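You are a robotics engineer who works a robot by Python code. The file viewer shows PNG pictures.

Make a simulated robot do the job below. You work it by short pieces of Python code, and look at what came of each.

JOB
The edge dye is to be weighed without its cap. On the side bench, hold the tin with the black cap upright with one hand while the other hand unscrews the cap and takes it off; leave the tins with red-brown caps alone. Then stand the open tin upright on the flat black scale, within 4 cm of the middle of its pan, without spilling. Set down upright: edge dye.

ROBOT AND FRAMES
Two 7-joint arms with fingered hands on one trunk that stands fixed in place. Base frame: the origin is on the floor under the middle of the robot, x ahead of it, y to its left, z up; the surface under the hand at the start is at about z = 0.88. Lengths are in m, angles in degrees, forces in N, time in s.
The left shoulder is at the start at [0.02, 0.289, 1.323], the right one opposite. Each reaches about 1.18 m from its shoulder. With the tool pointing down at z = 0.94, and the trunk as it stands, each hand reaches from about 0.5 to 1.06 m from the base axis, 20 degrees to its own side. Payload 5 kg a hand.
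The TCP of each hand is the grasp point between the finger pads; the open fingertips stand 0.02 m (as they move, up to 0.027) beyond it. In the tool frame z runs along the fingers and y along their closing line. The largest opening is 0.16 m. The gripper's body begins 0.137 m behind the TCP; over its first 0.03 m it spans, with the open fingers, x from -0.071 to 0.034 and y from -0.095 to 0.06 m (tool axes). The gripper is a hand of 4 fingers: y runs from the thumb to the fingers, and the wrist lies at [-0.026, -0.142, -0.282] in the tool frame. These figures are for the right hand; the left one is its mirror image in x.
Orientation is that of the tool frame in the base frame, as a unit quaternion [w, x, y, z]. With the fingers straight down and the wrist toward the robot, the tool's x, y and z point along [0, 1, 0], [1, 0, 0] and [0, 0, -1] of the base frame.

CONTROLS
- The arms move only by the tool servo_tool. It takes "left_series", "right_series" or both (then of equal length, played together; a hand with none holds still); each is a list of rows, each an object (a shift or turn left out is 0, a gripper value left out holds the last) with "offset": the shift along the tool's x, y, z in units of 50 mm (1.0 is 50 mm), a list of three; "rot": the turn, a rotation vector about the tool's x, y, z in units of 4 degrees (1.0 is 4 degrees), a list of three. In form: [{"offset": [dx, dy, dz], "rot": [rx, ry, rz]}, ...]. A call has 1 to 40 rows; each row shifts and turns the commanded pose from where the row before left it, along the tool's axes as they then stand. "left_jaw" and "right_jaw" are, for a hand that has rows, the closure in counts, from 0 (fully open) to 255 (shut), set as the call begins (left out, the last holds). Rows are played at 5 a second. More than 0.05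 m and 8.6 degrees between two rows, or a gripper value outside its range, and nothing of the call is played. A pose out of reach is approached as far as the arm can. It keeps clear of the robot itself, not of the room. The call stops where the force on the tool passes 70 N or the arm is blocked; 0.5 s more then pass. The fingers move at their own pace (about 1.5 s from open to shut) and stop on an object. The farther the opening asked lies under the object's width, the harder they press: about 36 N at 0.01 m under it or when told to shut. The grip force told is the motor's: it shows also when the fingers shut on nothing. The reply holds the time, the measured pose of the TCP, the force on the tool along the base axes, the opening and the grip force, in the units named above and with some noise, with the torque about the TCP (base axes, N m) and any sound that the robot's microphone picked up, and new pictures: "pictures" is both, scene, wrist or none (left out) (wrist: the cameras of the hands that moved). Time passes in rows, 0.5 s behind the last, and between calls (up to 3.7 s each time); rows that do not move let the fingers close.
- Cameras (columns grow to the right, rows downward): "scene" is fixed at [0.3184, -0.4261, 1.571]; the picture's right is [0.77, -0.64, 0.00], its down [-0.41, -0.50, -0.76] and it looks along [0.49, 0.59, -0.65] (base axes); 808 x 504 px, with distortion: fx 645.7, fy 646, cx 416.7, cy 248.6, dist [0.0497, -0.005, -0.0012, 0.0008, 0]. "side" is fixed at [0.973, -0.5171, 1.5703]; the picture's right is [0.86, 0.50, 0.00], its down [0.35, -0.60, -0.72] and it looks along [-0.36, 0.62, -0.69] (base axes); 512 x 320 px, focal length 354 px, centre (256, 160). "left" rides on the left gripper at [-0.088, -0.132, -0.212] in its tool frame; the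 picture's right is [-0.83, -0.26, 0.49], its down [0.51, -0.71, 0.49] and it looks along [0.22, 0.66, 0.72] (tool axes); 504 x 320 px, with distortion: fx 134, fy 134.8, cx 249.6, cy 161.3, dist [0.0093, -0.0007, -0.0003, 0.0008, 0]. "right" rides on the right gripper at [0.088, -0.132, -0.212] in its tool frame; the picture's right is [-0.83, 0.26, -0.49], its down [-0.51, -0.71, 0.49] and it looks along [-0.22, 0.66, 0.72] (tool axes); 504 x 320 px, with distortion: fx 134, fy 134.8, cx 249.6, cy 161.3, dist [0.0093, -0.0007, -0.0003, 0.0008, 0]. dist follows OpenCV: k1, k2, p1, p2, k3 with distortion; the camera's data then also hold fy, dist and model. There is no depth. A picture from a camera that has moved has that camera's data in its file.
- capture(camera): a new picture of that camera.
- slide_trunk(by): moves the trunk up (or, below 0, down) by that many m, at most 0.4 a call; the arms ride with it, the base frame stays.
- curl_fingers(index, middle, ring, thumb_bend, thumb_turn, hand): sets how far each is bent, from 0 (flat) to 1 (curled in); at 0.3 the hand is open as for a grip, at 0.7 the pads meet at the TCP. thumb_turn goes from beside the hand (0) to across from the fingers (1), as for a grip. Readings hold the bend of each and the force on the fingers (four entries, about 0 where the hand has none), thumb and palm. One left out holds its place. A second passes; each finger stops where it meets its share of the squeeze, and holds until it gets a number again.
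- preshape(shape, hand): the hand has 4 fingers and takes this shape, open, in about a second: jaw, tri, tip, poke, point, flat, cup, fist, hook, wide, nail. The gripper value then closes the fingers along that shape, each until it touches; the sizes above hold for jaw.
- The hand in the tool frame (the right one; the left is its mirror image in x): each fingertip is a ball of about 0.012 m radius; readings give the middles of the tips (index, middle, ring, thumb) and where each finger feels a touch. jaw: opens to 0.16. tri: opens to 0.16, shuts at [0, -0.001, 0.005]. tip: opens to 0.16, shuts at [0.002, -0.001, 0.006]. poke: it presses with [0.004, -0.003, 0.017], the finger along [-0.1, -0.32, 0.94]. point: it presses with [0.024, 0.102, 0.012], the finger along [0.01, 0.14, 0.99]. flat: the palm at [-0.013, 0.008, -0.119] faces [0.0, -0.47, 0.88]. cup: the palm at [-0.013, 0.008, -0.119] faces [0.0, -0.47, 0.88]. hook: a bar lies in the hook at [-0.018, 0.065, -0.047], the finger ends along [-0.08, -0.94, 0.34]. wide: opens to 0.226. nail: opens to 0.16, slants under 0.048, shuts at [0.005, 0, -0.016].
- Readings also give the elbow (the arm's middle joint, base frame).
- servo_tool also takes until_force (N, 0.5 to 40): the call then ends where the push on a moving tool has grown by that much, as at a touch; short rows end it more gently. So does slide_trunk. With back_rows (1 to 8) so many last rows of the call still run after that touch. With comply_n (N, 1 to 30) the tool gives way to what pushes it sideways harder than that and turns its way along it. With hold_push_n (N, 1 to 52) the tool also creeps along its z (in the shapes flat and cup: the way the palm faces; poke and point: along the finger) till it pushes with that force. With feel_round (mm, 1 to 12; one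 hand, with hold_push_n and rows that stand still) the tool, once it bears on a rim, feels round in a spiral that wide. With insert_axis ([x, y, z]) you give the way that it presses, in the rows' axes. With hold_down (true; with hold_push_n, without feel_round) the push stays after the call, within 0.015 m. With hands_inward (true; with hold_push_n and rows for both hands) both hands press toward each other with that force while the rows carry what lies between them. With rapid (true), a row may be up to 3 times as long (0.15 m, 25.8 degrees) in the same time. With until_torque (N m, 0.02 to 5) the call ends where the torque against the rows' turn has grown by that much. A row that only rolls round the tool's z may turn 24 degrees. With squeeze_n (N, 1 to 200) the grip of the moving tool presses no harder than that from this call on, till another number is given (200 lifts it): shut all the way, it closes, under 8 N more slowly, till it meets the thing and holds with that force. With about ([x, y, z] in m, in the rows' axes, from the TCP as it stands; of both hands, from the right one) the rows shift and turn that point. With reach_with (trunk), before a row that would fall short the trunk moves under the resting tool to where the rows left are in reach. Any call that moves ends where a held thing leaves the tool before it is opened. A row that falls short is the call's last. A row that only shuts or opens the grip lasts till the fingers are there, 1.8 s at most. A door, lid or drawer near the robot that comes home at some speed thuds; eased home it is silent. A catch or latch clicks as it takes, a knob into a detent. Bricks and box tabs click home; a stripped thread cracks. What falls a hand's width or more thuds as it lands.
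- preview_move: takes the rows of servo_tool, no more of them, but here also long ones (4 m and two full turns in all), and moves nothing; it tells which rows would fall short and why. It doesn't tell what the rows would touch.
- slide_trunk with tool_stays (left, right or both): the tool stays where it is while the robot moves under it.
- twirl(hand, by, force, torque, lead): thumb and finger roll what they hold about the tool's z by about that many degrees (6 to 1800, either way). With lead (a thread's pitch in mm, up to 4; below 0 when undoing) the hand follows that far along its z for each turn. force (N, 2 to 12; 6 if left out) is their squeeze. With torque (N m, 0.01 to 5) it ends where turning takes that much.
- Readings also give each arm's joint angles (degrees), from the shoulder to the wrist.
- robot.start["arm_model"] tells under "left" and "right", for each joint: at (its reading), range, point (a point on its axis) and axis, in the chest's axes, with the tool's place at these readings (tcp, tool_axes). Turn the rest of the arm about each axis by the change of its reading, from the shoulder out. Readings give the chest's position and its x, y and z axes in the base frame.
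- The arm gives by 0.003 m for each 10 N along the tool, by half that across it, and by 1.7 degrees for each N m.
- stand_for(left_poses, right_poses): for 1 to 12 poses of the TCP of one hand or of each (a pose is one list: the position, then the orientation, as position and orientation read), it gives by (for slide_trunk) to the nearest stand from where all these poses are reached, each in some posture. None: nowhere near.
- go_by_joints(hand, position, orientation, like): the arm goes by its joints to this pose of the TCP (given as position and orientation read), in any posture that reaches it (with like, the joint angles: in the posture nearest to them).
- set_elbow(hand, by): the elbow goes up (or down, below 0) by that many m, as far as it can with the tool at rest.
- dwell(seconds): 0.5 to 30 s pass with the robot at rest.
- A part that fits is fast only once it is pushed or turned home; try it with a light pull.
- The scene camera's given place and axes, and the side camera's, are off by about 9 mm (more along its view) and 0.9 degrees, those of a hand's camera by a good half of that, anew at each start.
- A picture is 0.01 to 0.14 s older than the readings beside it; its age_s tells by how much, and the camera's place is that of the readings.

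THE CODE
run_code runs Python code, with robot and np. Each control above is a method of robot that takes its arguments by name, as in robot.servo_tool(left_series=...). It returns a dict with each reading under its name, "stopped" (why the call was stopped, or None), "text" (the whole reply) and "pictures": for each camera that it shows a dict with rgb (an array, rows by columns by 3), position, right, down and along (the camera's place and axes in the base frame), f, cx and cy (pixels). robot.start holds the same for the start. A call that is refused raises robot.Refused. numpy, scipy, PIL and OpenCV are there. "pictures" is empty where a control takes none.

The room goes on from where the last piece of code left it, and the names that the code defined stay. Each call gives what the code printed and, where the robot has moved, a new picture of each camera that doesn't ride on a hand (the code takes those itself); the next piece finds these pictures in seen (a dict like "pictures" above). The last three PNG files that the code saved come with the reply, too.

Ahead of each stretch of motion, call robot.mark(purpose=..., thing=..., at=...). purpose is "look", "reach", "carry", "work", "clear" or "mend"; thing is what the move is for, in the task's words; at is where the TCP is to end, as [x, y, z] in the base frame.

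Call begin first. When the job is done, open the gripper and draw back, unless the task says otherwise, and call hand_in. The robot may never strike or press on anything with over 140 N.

Request:
begin()

```text
The code runs in /workdir/runs/start0.
time_s: 0.0
left_position: [0.6447, 0.2902, 1.154]
left_orientation: [-0.001, 0.707, 0.708, -0.001]
left_ft_force: [-0.3, 0.4, -0.2]
left_torque: [0.01, -0.01, -0.02]
left_opening: 0.1596
left_grip_force: 0.1
left_shape: jaw
left_bend: [0.3, 0.3, 0.3, 0.3, 0.97]
left_finger forces: [0.0, 0.0, 0.0, 0.0, 0.0, 0.0]
left_fingertips: [[-0.0111, 0.0902, 0.004], [0.0186, 0.0917, 0.0064], [0.0483, 0.0931, 0.0], [-0.0003, -0.0924, 0.0032]]
left_joint angles: [160.9, 2.8, -1.9, 120.6, 1.4, -2.9, -4.9]
left_elbow: [0.1989, 0.3124, 1.7359]
right_position: [0.7571, -0.2061, 1.1647]
right_orientation: [-0.001, 0.707, 0.707, -0.001]
right_ft_force: [-0.6, 0.3, -0.6]
right_torque: [0.02, -0.01, 0.01]
right_opening: 0.1593
right_grip_force: 0.1
right_shape: jaw
right_bend: [0.3, 0.3, 0.3, 0.3, 0.97]
right_finger forces: [0.0, 0.0, 0.0, 0.1, 0.1, 0.0]
right_fingertips: [[0.0117, 0.0913, 0.0039], [-0.0194, 0.0919, 0.0064], [-0.0484, 0.0931, 0.0], [0.0003, -0.0929, 0.0025]]
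right_joint angles: [150.6, -6.5, 1.4, 101.0, 6.2, -12.2, 0.5]
right_elbow: [0.2691, -0.2391, 1.6917]
trunk travel left (down, up): [-0.325, 0.365]
chest position: [0.0087, 0.0007, 1.3224]
chest axes: [[1.0, 0.0, -0.0072], [0.0, 1.0, -0.0006], [0.0072, 0.0006, 1.0]]
at 0 s; pictures: scene, side
```

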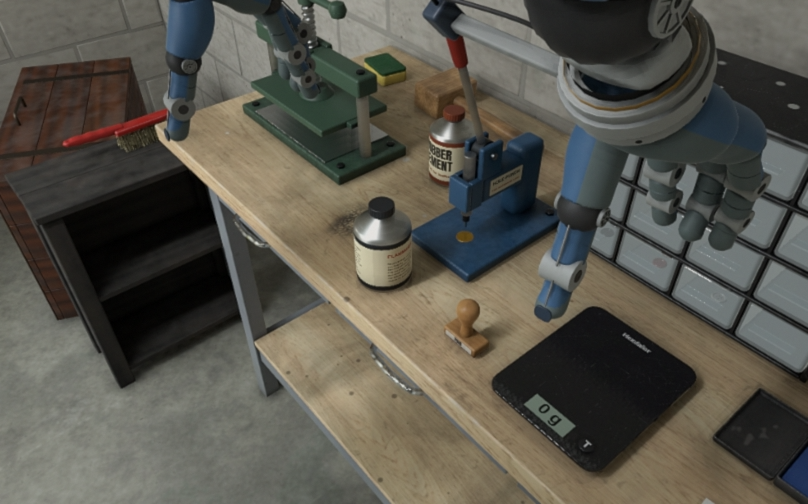

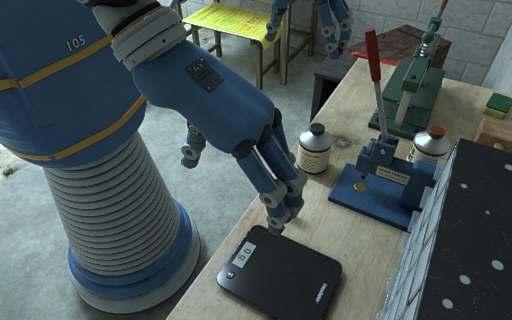

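```python
import numpy as np, cv2
from PIL import Image
print(robot.start.keys())
print(robot.start['arm_model'])
P={}
for c in ['scene','side','left','right']:
    r=robot.capture(camera=c)
    P[c]=r['pictures'][c]
    print(c,{k:v for k,v in P[c].items() if k!='rgb'})
def sv(img,name,s=1,box=None):
    if box is not None: img=img[box[1]:box[3],box[0]:box[2]]
    Image.fromarray(cv2.resize(img,None,fx=s,fy=s,interpolation=cv2.INTER_CUBIC)).save(name)
sv(P['scene']['rgb'],'a.png',2)
sv(P['side']['rgb'],'b.png',3)
sv(np.vstack([P['left']['rgb'],P['right']['rgb']]),'c.png',2)
```

```text
dict_keys(['stopped', 'text', 'time_s', 'left_position', 'left_orientation', 'left_ft_force', 'left_torque', 'left_opening', 'left_grip_force', 'left_shape', 'left_bend', 'left_finger forces', 'left_fingertips', 'left_joint angles', 'left_elbow', 'right_position', 'right_orientation', 'right_ft_force', 'right_torque', 'right_opening', 'right_grip_force', 'right_shape', 'right_bend', 'right_finger forces', 'right_fingertips', 'right_joint angles', 'right_elbow', 'trunk travel left (down, up)', 'chest position', 'chest axes', 'pictures', 'arm_model'])
{'left': {'at': [160.88, 2.81, -1.94, 120.61, 1.44, -2.87, -4.86], 'range': [[-66.0, 170.0], [-23.0, 147.0], [-147.0, 147.0], [2.0, 144.0], [-164.0, 164.0], [-115.0, 115.0], [-172.0, 172.0]], 'point': [[0.0105, 0.2074, 0.0011], [0.0105, 0.2882, 0.0012], [0.0535, 0.2947, 0.1281], [0.1866, 0.3111, 0.4131], [0.2988, 0.3138, 0.3354], [0.4816, 0.3151, 0.1223], [0.5152, 0.3151, 0.0788]], 'axis': [[0.0, -1.0, -0.0006], [-0.9471, -0.0002, 0.3208], [-0.3204, -0.0485, -0.946], [-0.0479, 0.9982, -0.035], [-0.651, -0.0047, 0.759], [0.0669, -0.9964, 0.0513], [-0.6123, -0.0004, 0.7906]], 'slides': [False, False, False, False, False, False, False], 'tcp': [0.6277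, 0.2888, -0.1578], 'tool_axes': [[0.0, 1.0, 0.0005], [0.9999, 0.0, 0.0132], [0.0132, 0.0005, -0.9999]]}, 'right': {'at': [150.6, -6.53, 1.38, 100.99, 6.19, -12.17, 0.49], 'range': [[-66.0, 170.0], [-23.0, 147.0], [-147.0, 147.0], [2.0, 144.0], [-164.0, 164.0], [-115.0, 115.0], [-172.0, 172.0]], 'point': [[0.0105, -0.2091, 0.0009], [0.0105, -0.2899, 0.0008], [0.0751, -0.2747, 0.1174], [0.2561, -0.2385, 0.3726], [0.3793, -0.2342, 0.3139], [0.5941, -0.2336, 0.1333], [0.6278, -0.2335, 0.0898]], 'axis': [[0.0, -1.0, -0.0006], [0.8747, 0.0003, -0.4846], [0.4815, 0.1131, 0.8691], [-0.0761, 0.9933, -0.0871], [0.7653, 0.0022, -0.6437], [0.0068, -1.0, 0.0046], [0.6124, 0.0005, -0.7905]], 'slides': [False, False, False, False, False, False, False], 'tcp': [0.7403, -0.207, -0.1468], 'tool_axes': [[0.0, 1.0, 0.0006], [0.9999, 0.0, 0.0133], [0.0133, 0.0006, -0.9999]]}}
scene {'position': array([ 0.3184, -0.4261,  1.571 ]), 'right': array([ 0.7701, -0.6379,  0.    ]), 'down': array([-0.4119, -0.4972, -0.7636]), 'along': array([ 0.4871,  0.588 , -0.6457]), 'f': 645.7, 'cx': 416.7, 'cy': 248.6, 'fy': 646.0, 'dist': array([ 0.0497, -0.005 , -0.0012,  0.0008,  0.    ]), 'model': 'radial', 'age_s': 0.139}
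side {'position': array([ 0.973 , -0.5171,  1.5703]), 'right': array([0.8642, 0.5031, 0.    ]), 'down': array([ 0.3491, -0.5996, -0.7202]), 'along': array([-0.3623,  0.6224, -0.6938]), 'f': 353.8, 'cx': 256.0, 'cy': 160.0, 'age_s': 0.108}
left {'position': array([0.5125, 0.2024, 1.3658]), 'right': array([-0.259 , -0.8347, -0.4859]), 'down': array([-0.7102,  0.5056, -0.49  ]), 'along': array([ 0.6547,  0.2181, -0.7237]), 'f': 134.0, 'cx': 249.6, 'cy': 161.3, 'fy': 134.8, 'dist': array([ 0.0093, -0.0007, -0.0003,  0.0008,  0.    ]), 'model': 'radial', 'age_s': 0.111}
right {'position': array([ 0.6255, -0.1164,  1.3761]), 'right': array([ 0.2599, -0.8338,  0.4872]), 'down': array([-0.7083, -0.5076, -0.4906]), 'along': array([ 0.6563, -0.2176, -0.7225]), 'f': 134.0, 'cx': 249.6, 'cy': 161.3, 'fy': 134.8, 'dist': array([ 0.0093, -0.0007, -0.0003,  0.0008,  0.    ]), 'model': 'radial', 'age_s': 0.114}
at 0 s; pictures: a.png, b.png, c.png
```

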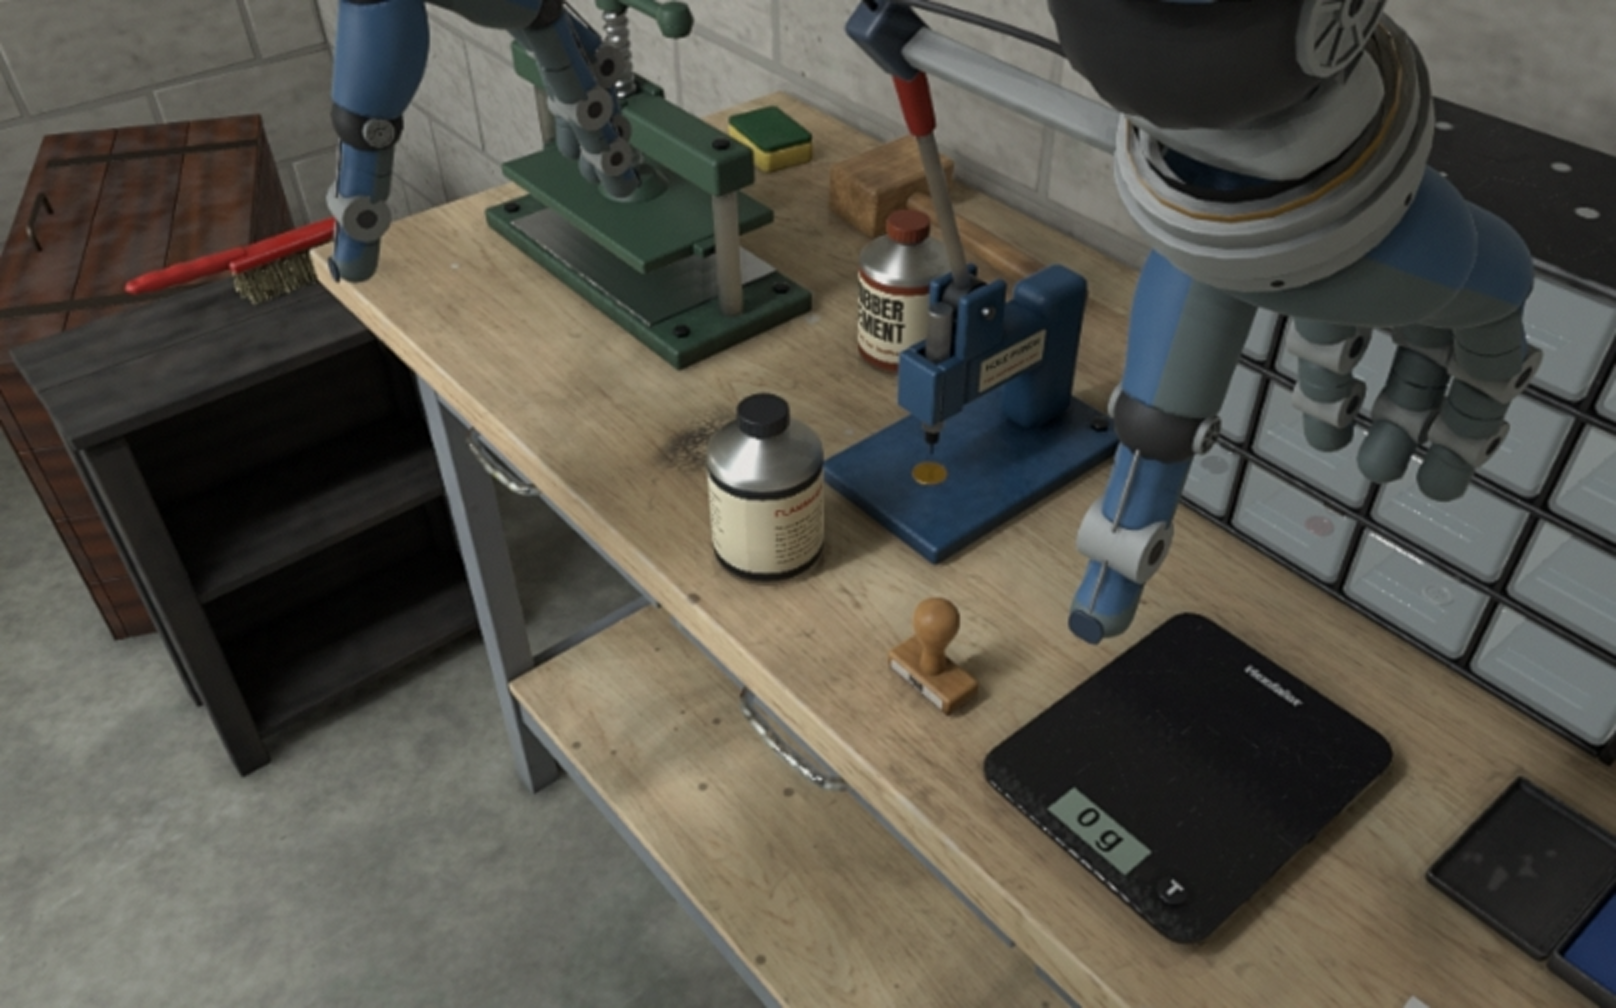

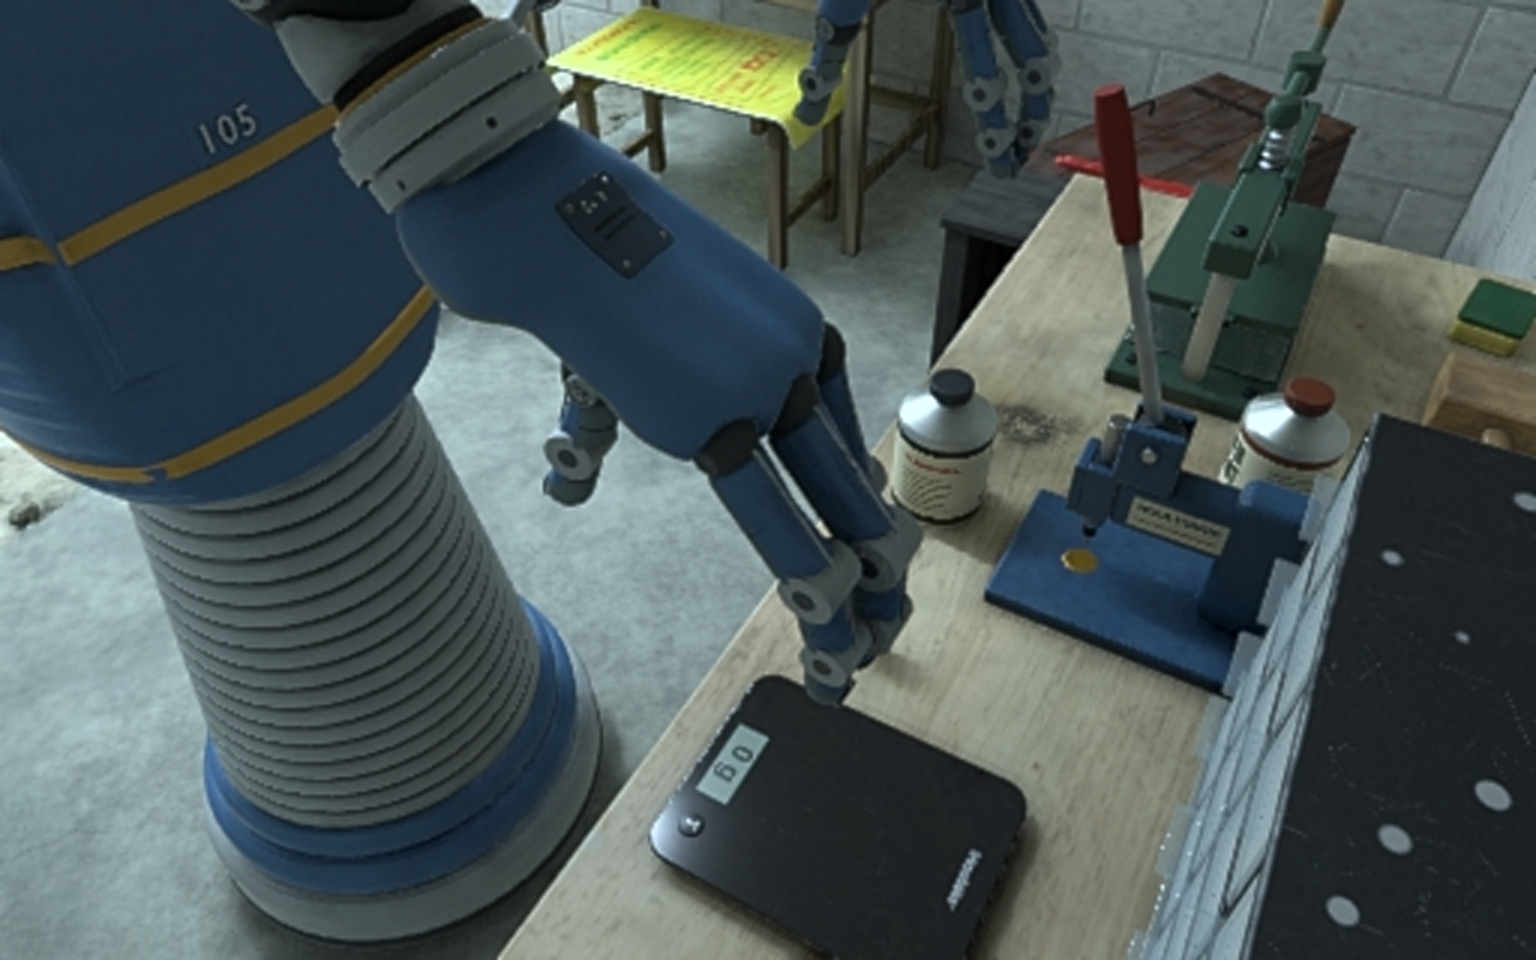

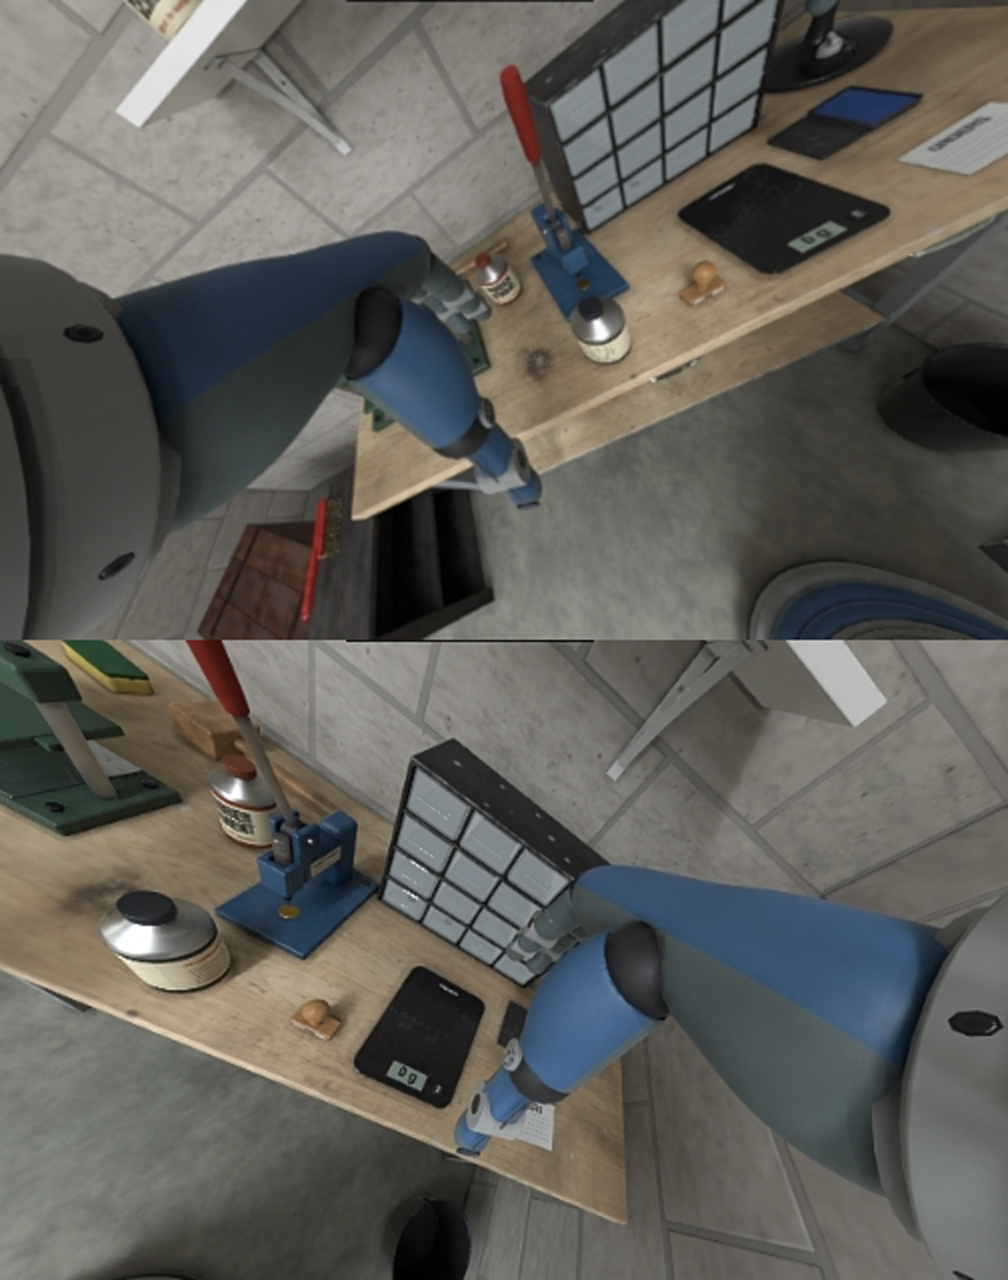

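```python
def avg(c,n=6):
    L=[robot.capture(camera=c)['pictures'][c] for _ in range(n)]
    p=dict(L[-1]); p['rgb']=np.mean([l['rgb'].astype(float) for l in L],0).round().astype(np.uint8)
    for k in ['position','right','down','along']: p[k]=np.mean([l[k] for l in L],0)
    return p
P={c:avg(c) for c in ['scene','side','left','right']}
def KD(p):
    K=np.array([[p['f'],0,p['cx']],[0,p.get('fy',p['f']),p['cy']],[0,0,1.]]); return K,np.array(p.get('dist',np.zeros(5)),float)
def Rm(p): return np.array([p['right'],p['down'],p['along']],float)
def ray(p,uv):
    K,D=KD(p); n=cv2.undistortPoints(np.array([[uv]],float),K,D)[0,0]
    d=Rm(p).T@np.array([n[0],n[1],1]); return np.array(p['position']),d/np.linalg.norm(d)
def proj(p,X):
    K,D=KD(p); X=np.atleast_2d(X).astype(float); Y=(X-p['position'])@Rm(p).T
    return cv2.projectPoints(Y,np.zeros(3),np.zeros(3),K,D)[0][:,0]
def onz(p,uv,z):
    o,d=ray(p,uv); return o+d*(z-o[2])/d[2]
def tri(obs):
    A=np.zeros((3,3));b=np.zeros(3);rs=[ray(p,uv) for p,uv in obs]
    for o,d in rs:
        M=np.eye(3)-np.outer(d,d);A+=M;b+=M@o
    X=np.linalg.solve(A,b); return X,[round(float(np.linalg.norm(np.cross(X-o,d))),4) for o,d in rs]
def crop(p,box,s):
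    img=p['rgb'][box[1]:box[3],box[0]:box[2]]
    im=cv2.resize(img,None,fx=s,fy=s,interpolation=cv2.INTER_CUBIC).copy()
    for u in range((box[0]//10+1)*10,box[2],10):
        x=int((u-box[0]+.5)*s); cv2.line(im,(x,0),(x,8),(255,255,0),1); 
        if u%20==0: cv2.putText(im,str(u),(x-12,22),0,0.4,(255,255,0),1)
    for v in range((box[1]//10+1)*10,box[3],10):
        y=int((v-box[1]+.5)*s); cv2.line(im,(0,y),(8,y),(255,255,0),1)
        if v%20==0: cv2.putText(im,str(v),(10,y+4),0,0.4,(255,255,0),1)
    return im
np.set_printoptions(precision=4,suppress=True)
Image.fromarray(crop(P['scene'],(330,180,500,370),6)).save('a.png')
Image.fromarray(crop(P['side'],(280,100,400,210),8)).save('b.png')
Image.fromarray(np.vstack([crop(P['left'],(260,110,380,190),8),crop(P['right'],(40,100,160,190),8)])).save('c.png')
```

```text
at 0 s; pictures: a.png, b.png, c.png
```

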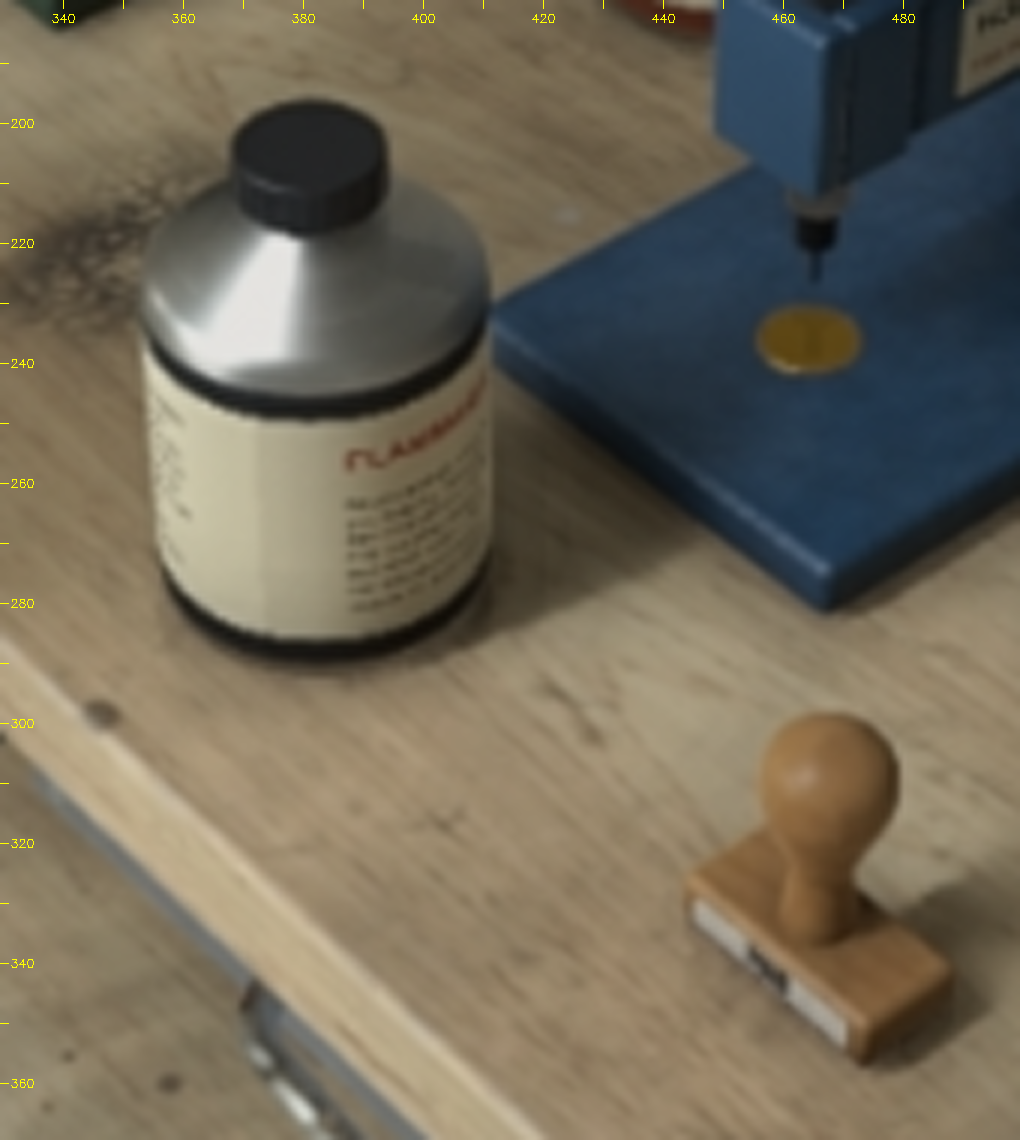

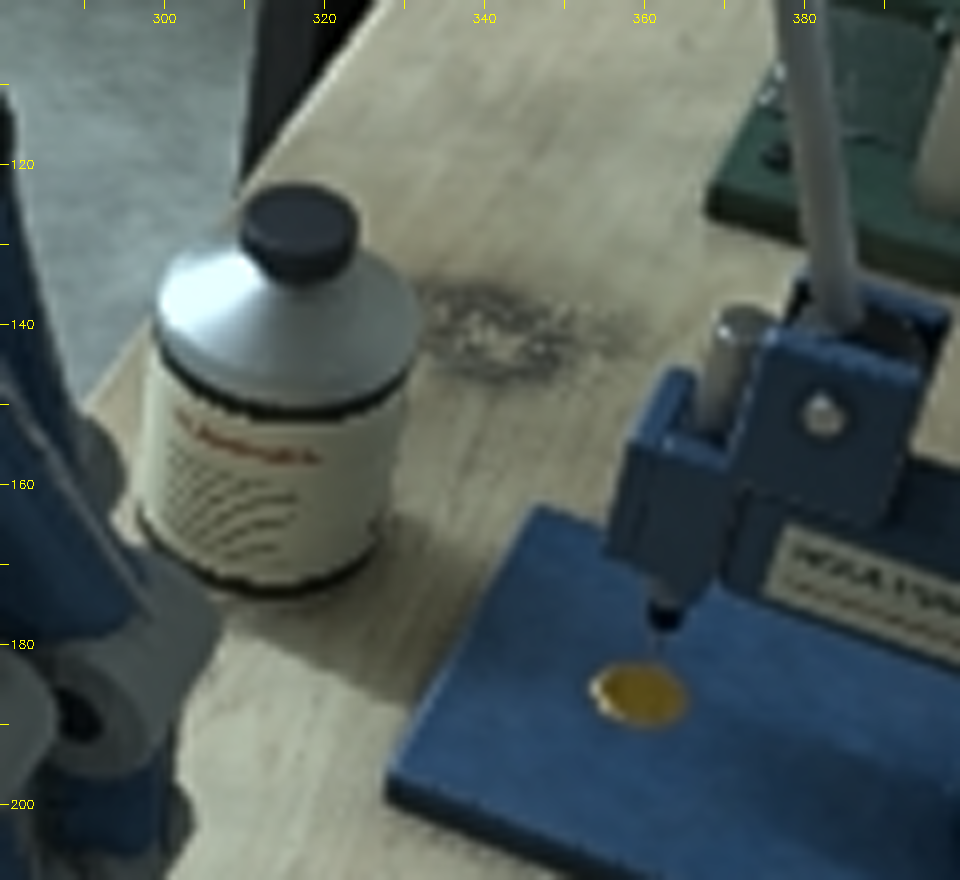

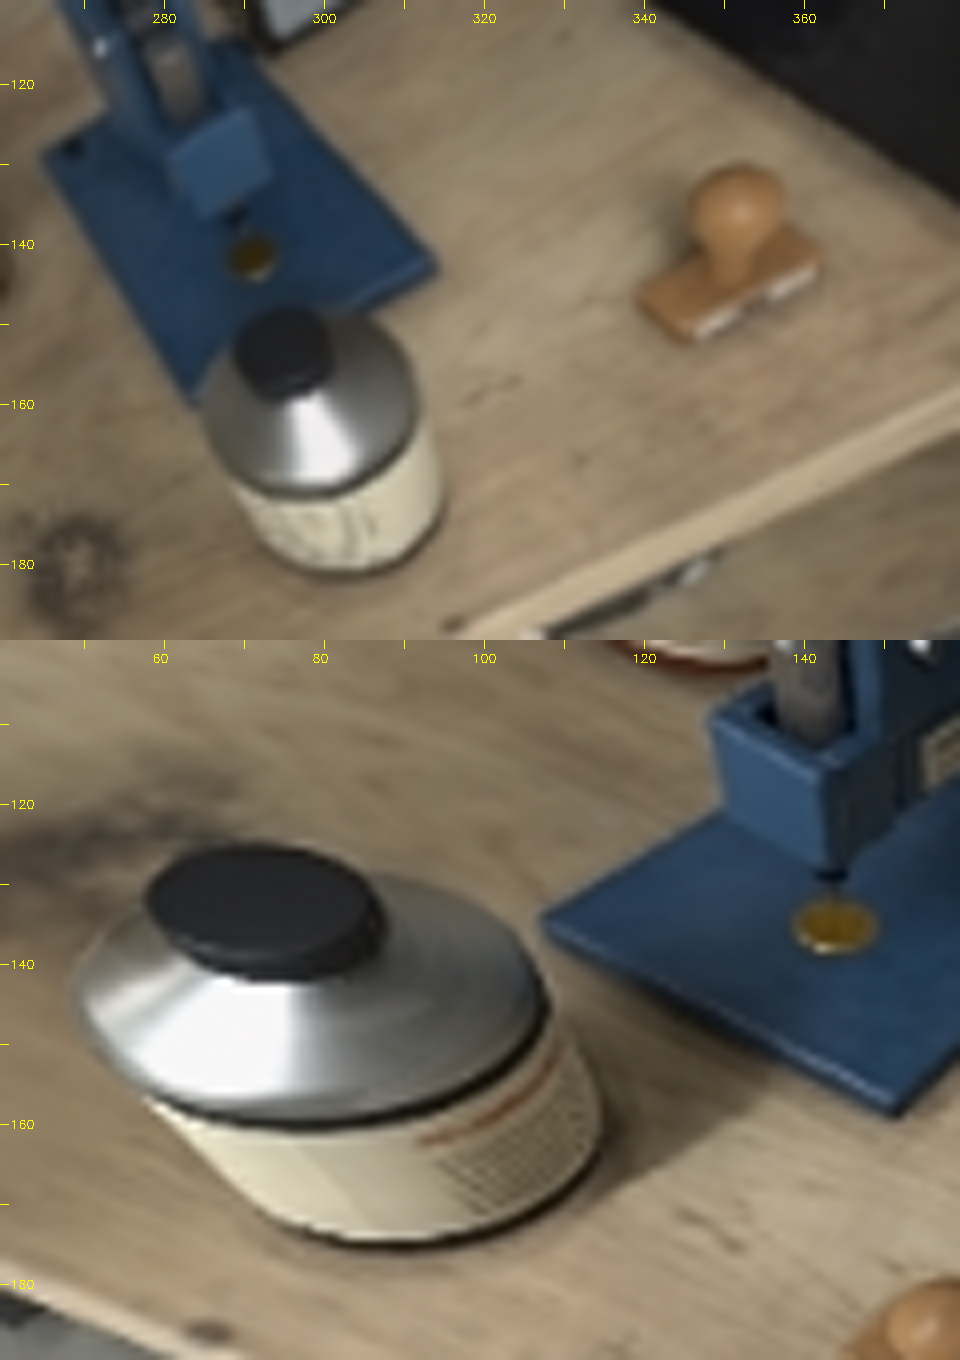

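```python
Image.fromarray(crop(P['scene'],(480,270,720,490),5)).save('a.png')
Image.fromarray(crop(P['side'],(160,140,360,320),6)).save('b.png')
Image.fromarray(np.vstack([crop(P['left'],(330,70,460,145),8),crop(P['right'],(140,150,270,265),8)])).save('c.png')
o={'cap':dict(scene=(381,204.2),side=(317,127.3),left=(294.9,152.6),right=(72,131.6)),
'brass':dict(scene=(464.3,236.2),side=(359.5,186.3),left=(291.1,141.6),right=(143.9,135.3)),
'c1':dict(scene=(467.5,277),side=(328,196.4),left=(314,142.3),right=(151.6,157.8)),
'c2':dict(side=(346.8,162.9),right=(107.4,134.3)),
'knot':dict(scene=(346.3,298.7),left=(316.4,187.5),right=(65.5,186))}
for k,v in o.items(): print(k,tri([(P[c],uv) for c,uv in v.items()]))
```

```text
cap (array([0.7555, 0.1651, 1.0223]), [0.0126, 0.009, 0.0027, 0.0041])
brass (array([0.8976, 0.1376, 0.9069]), [0.0127, 0.008, 0.0021, 0.0054])
c1 (array([0.8407, 0.0696, 0.9008]), [0.0114, 0.0065, 0.0018, 0.006])
c2 (array([0.842 , 0.1987, 0.9018]), [0.0019, 0.0019])
knot (array([0.6798, 0.1589, 0.8966]), [0.0093, 0.0043, 0.0072])
at 0 s; pictures: a.png, b.png, c.png
```

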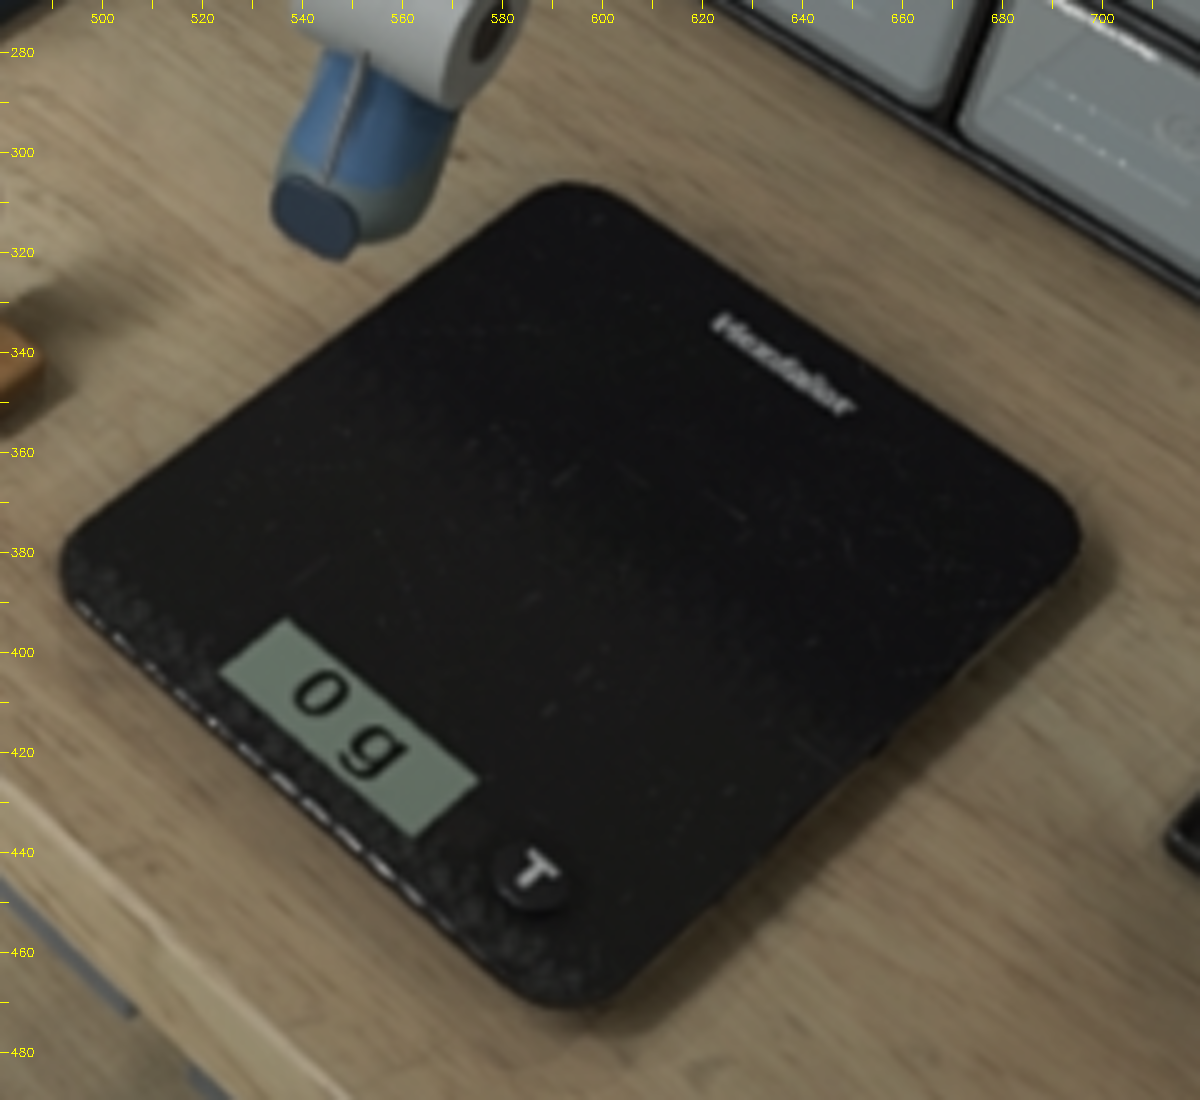

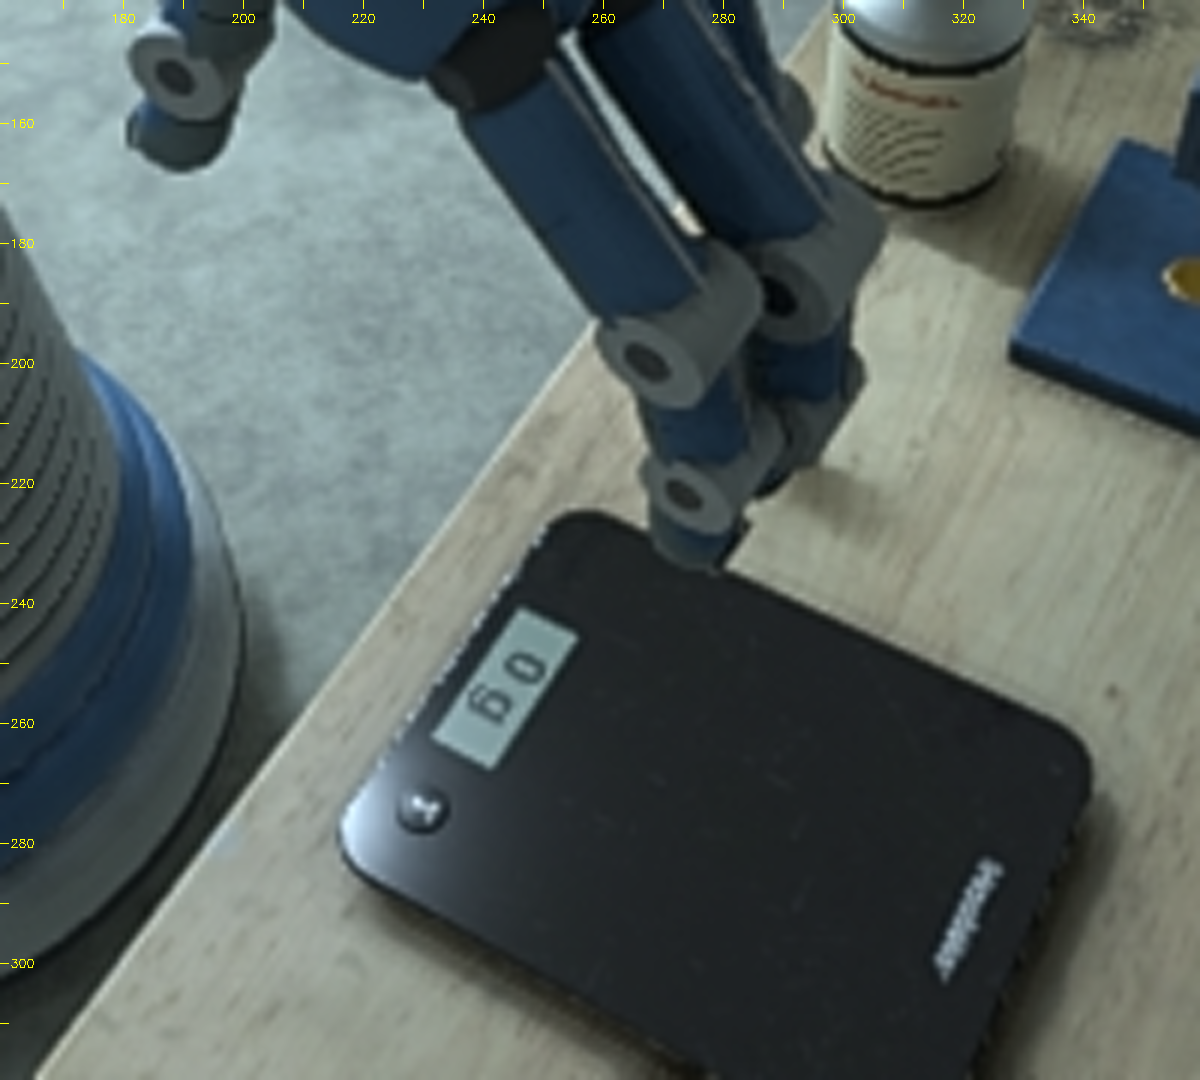

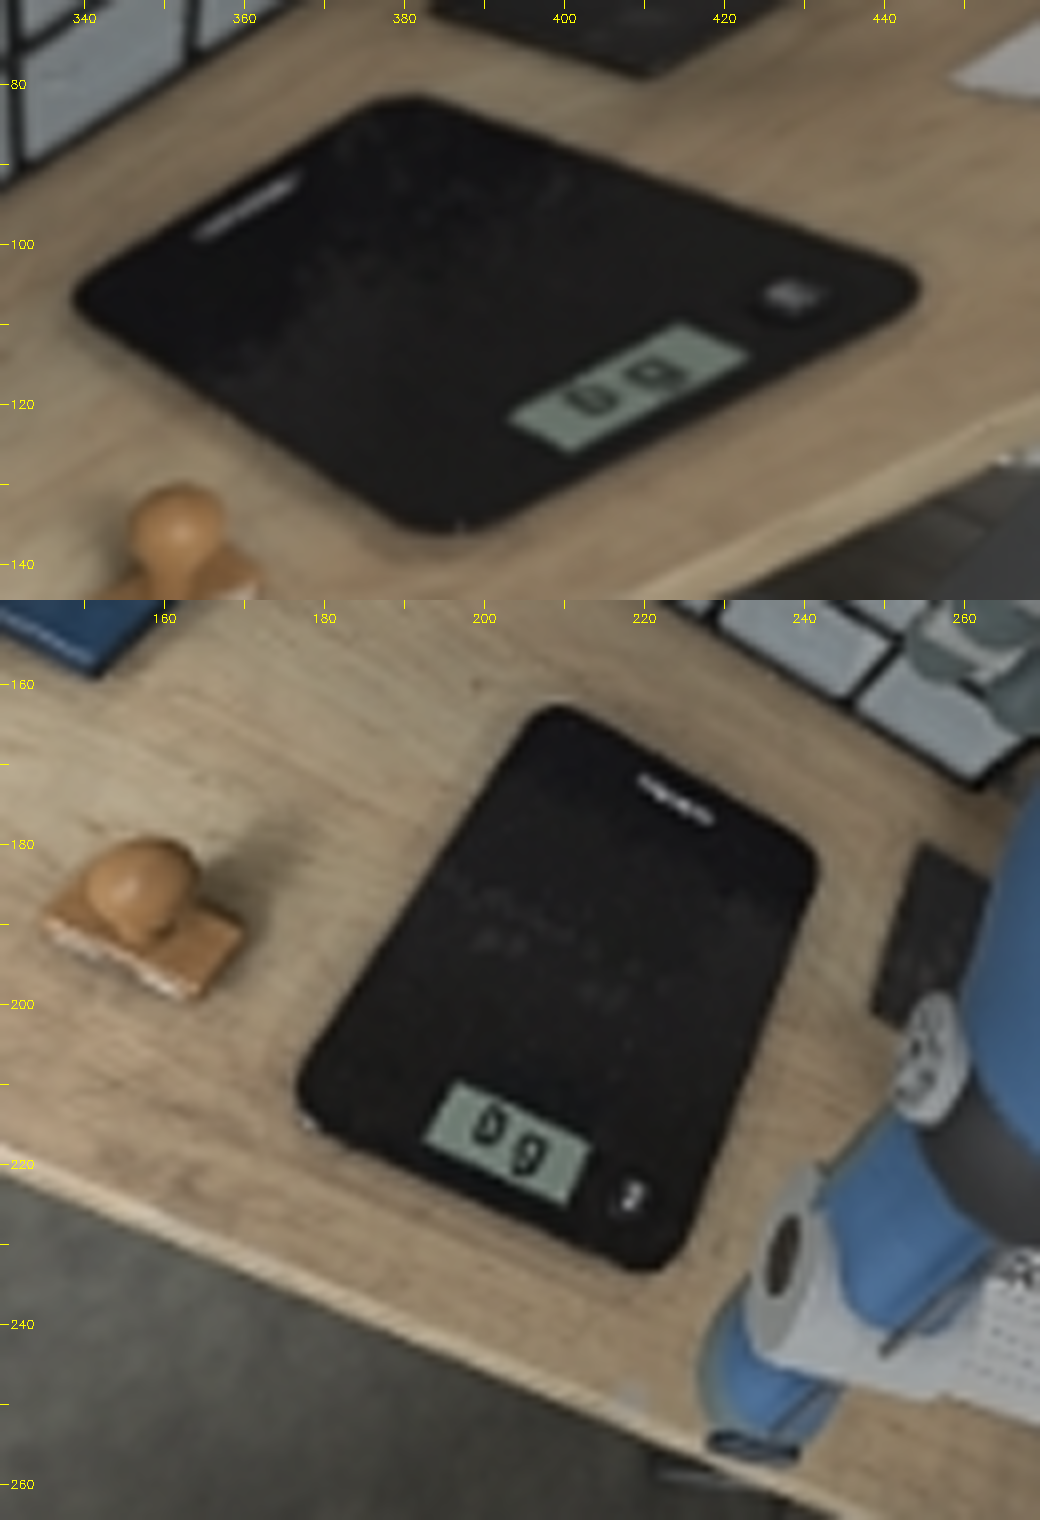

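```python
def Rq(q):
    from scipy.spatial.transform import Rotation as Ro
    return Ro.from_quat([q[1],q[2],q[3],q[0]]).as_matrix()
from scipy.spatial.transform import Rotation as Ro
S=robot.start
def tips(r,h): return np.array(r[h+'_position'])+np.array(r[h+'_fingertips'])@Rq(r[h+'_orientation']).T
TL,TR=tips(S,'left'),tips(S,'right')
print(TL,TR)
for c in P: print(c,proj(P[c],np.vstack([TL,TR])))
Image.fromarray(crop(P['scene'],(150,0,500,200),4)).save('a.png')
Image.fromarray(crop(P['side'],(250,0,512,150),6)).save('b.png')
Image.fromarray(np.vstack([crop(P['left'],(170,20,300,270),6)[:, :780],crop(P['right'],(0,0,130,110),6)])).save('c.png')
```

```text
[[0.7349 0.2792 1.1497]
 [0.7364 0.3089 1.1473]
 [0.7377 0.3386 1.1537]
 [0.5523 0.2898 1.1511]] [[ 0.8484 -0.1944  1.1605]
 [ 0.849  -0.2255  1.158 ]
 [ 0.8502 -0.2545  1.1644]
 [ 0.6642 -0.2058  1.1625]]
scene [[322.6151 102.3326]
 [311.9036  95.7763]
 [300.8538  83.7546]
 [193.7117 142.2807]
 [673.838  228.645 ]
 [701.4107 245.4606]
 [731.8452 254.8098]
 [561.743  317.7585]]
side [[334.9135  55.6376]
 [339.5945  51.7637]
 [344.6393  44.8231]
 [271.8511  36.9887]
 [292.4693 198.7737]
 [283.2899 214.3845]
 [274.7842 226.477 ]
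 [189.7257 159.5579]]
left [[242.5587 155.7001]
 [232.9495 162.0905]
 [221.6369 166.5293]
 [263.7918 242.9822]
 [417.3137  -4.5955]
 [433.9636 -15.224 ]
 [452.3229 -32.188 ]
 [602.6573 -28.8851]]
right [[  -127.8467      6.2997]
 [  -158.42      -10.6161]
 [  -199.2239    -38.1752]
 [164425.8909  15664.5025]
 [   257.1399    156.0056]
 [   267.1004    162.9717]
 [   278.1846    167.3347]
 [   236.4946    244.6207]]
at 0 s; pictures: a.png, b.png
```

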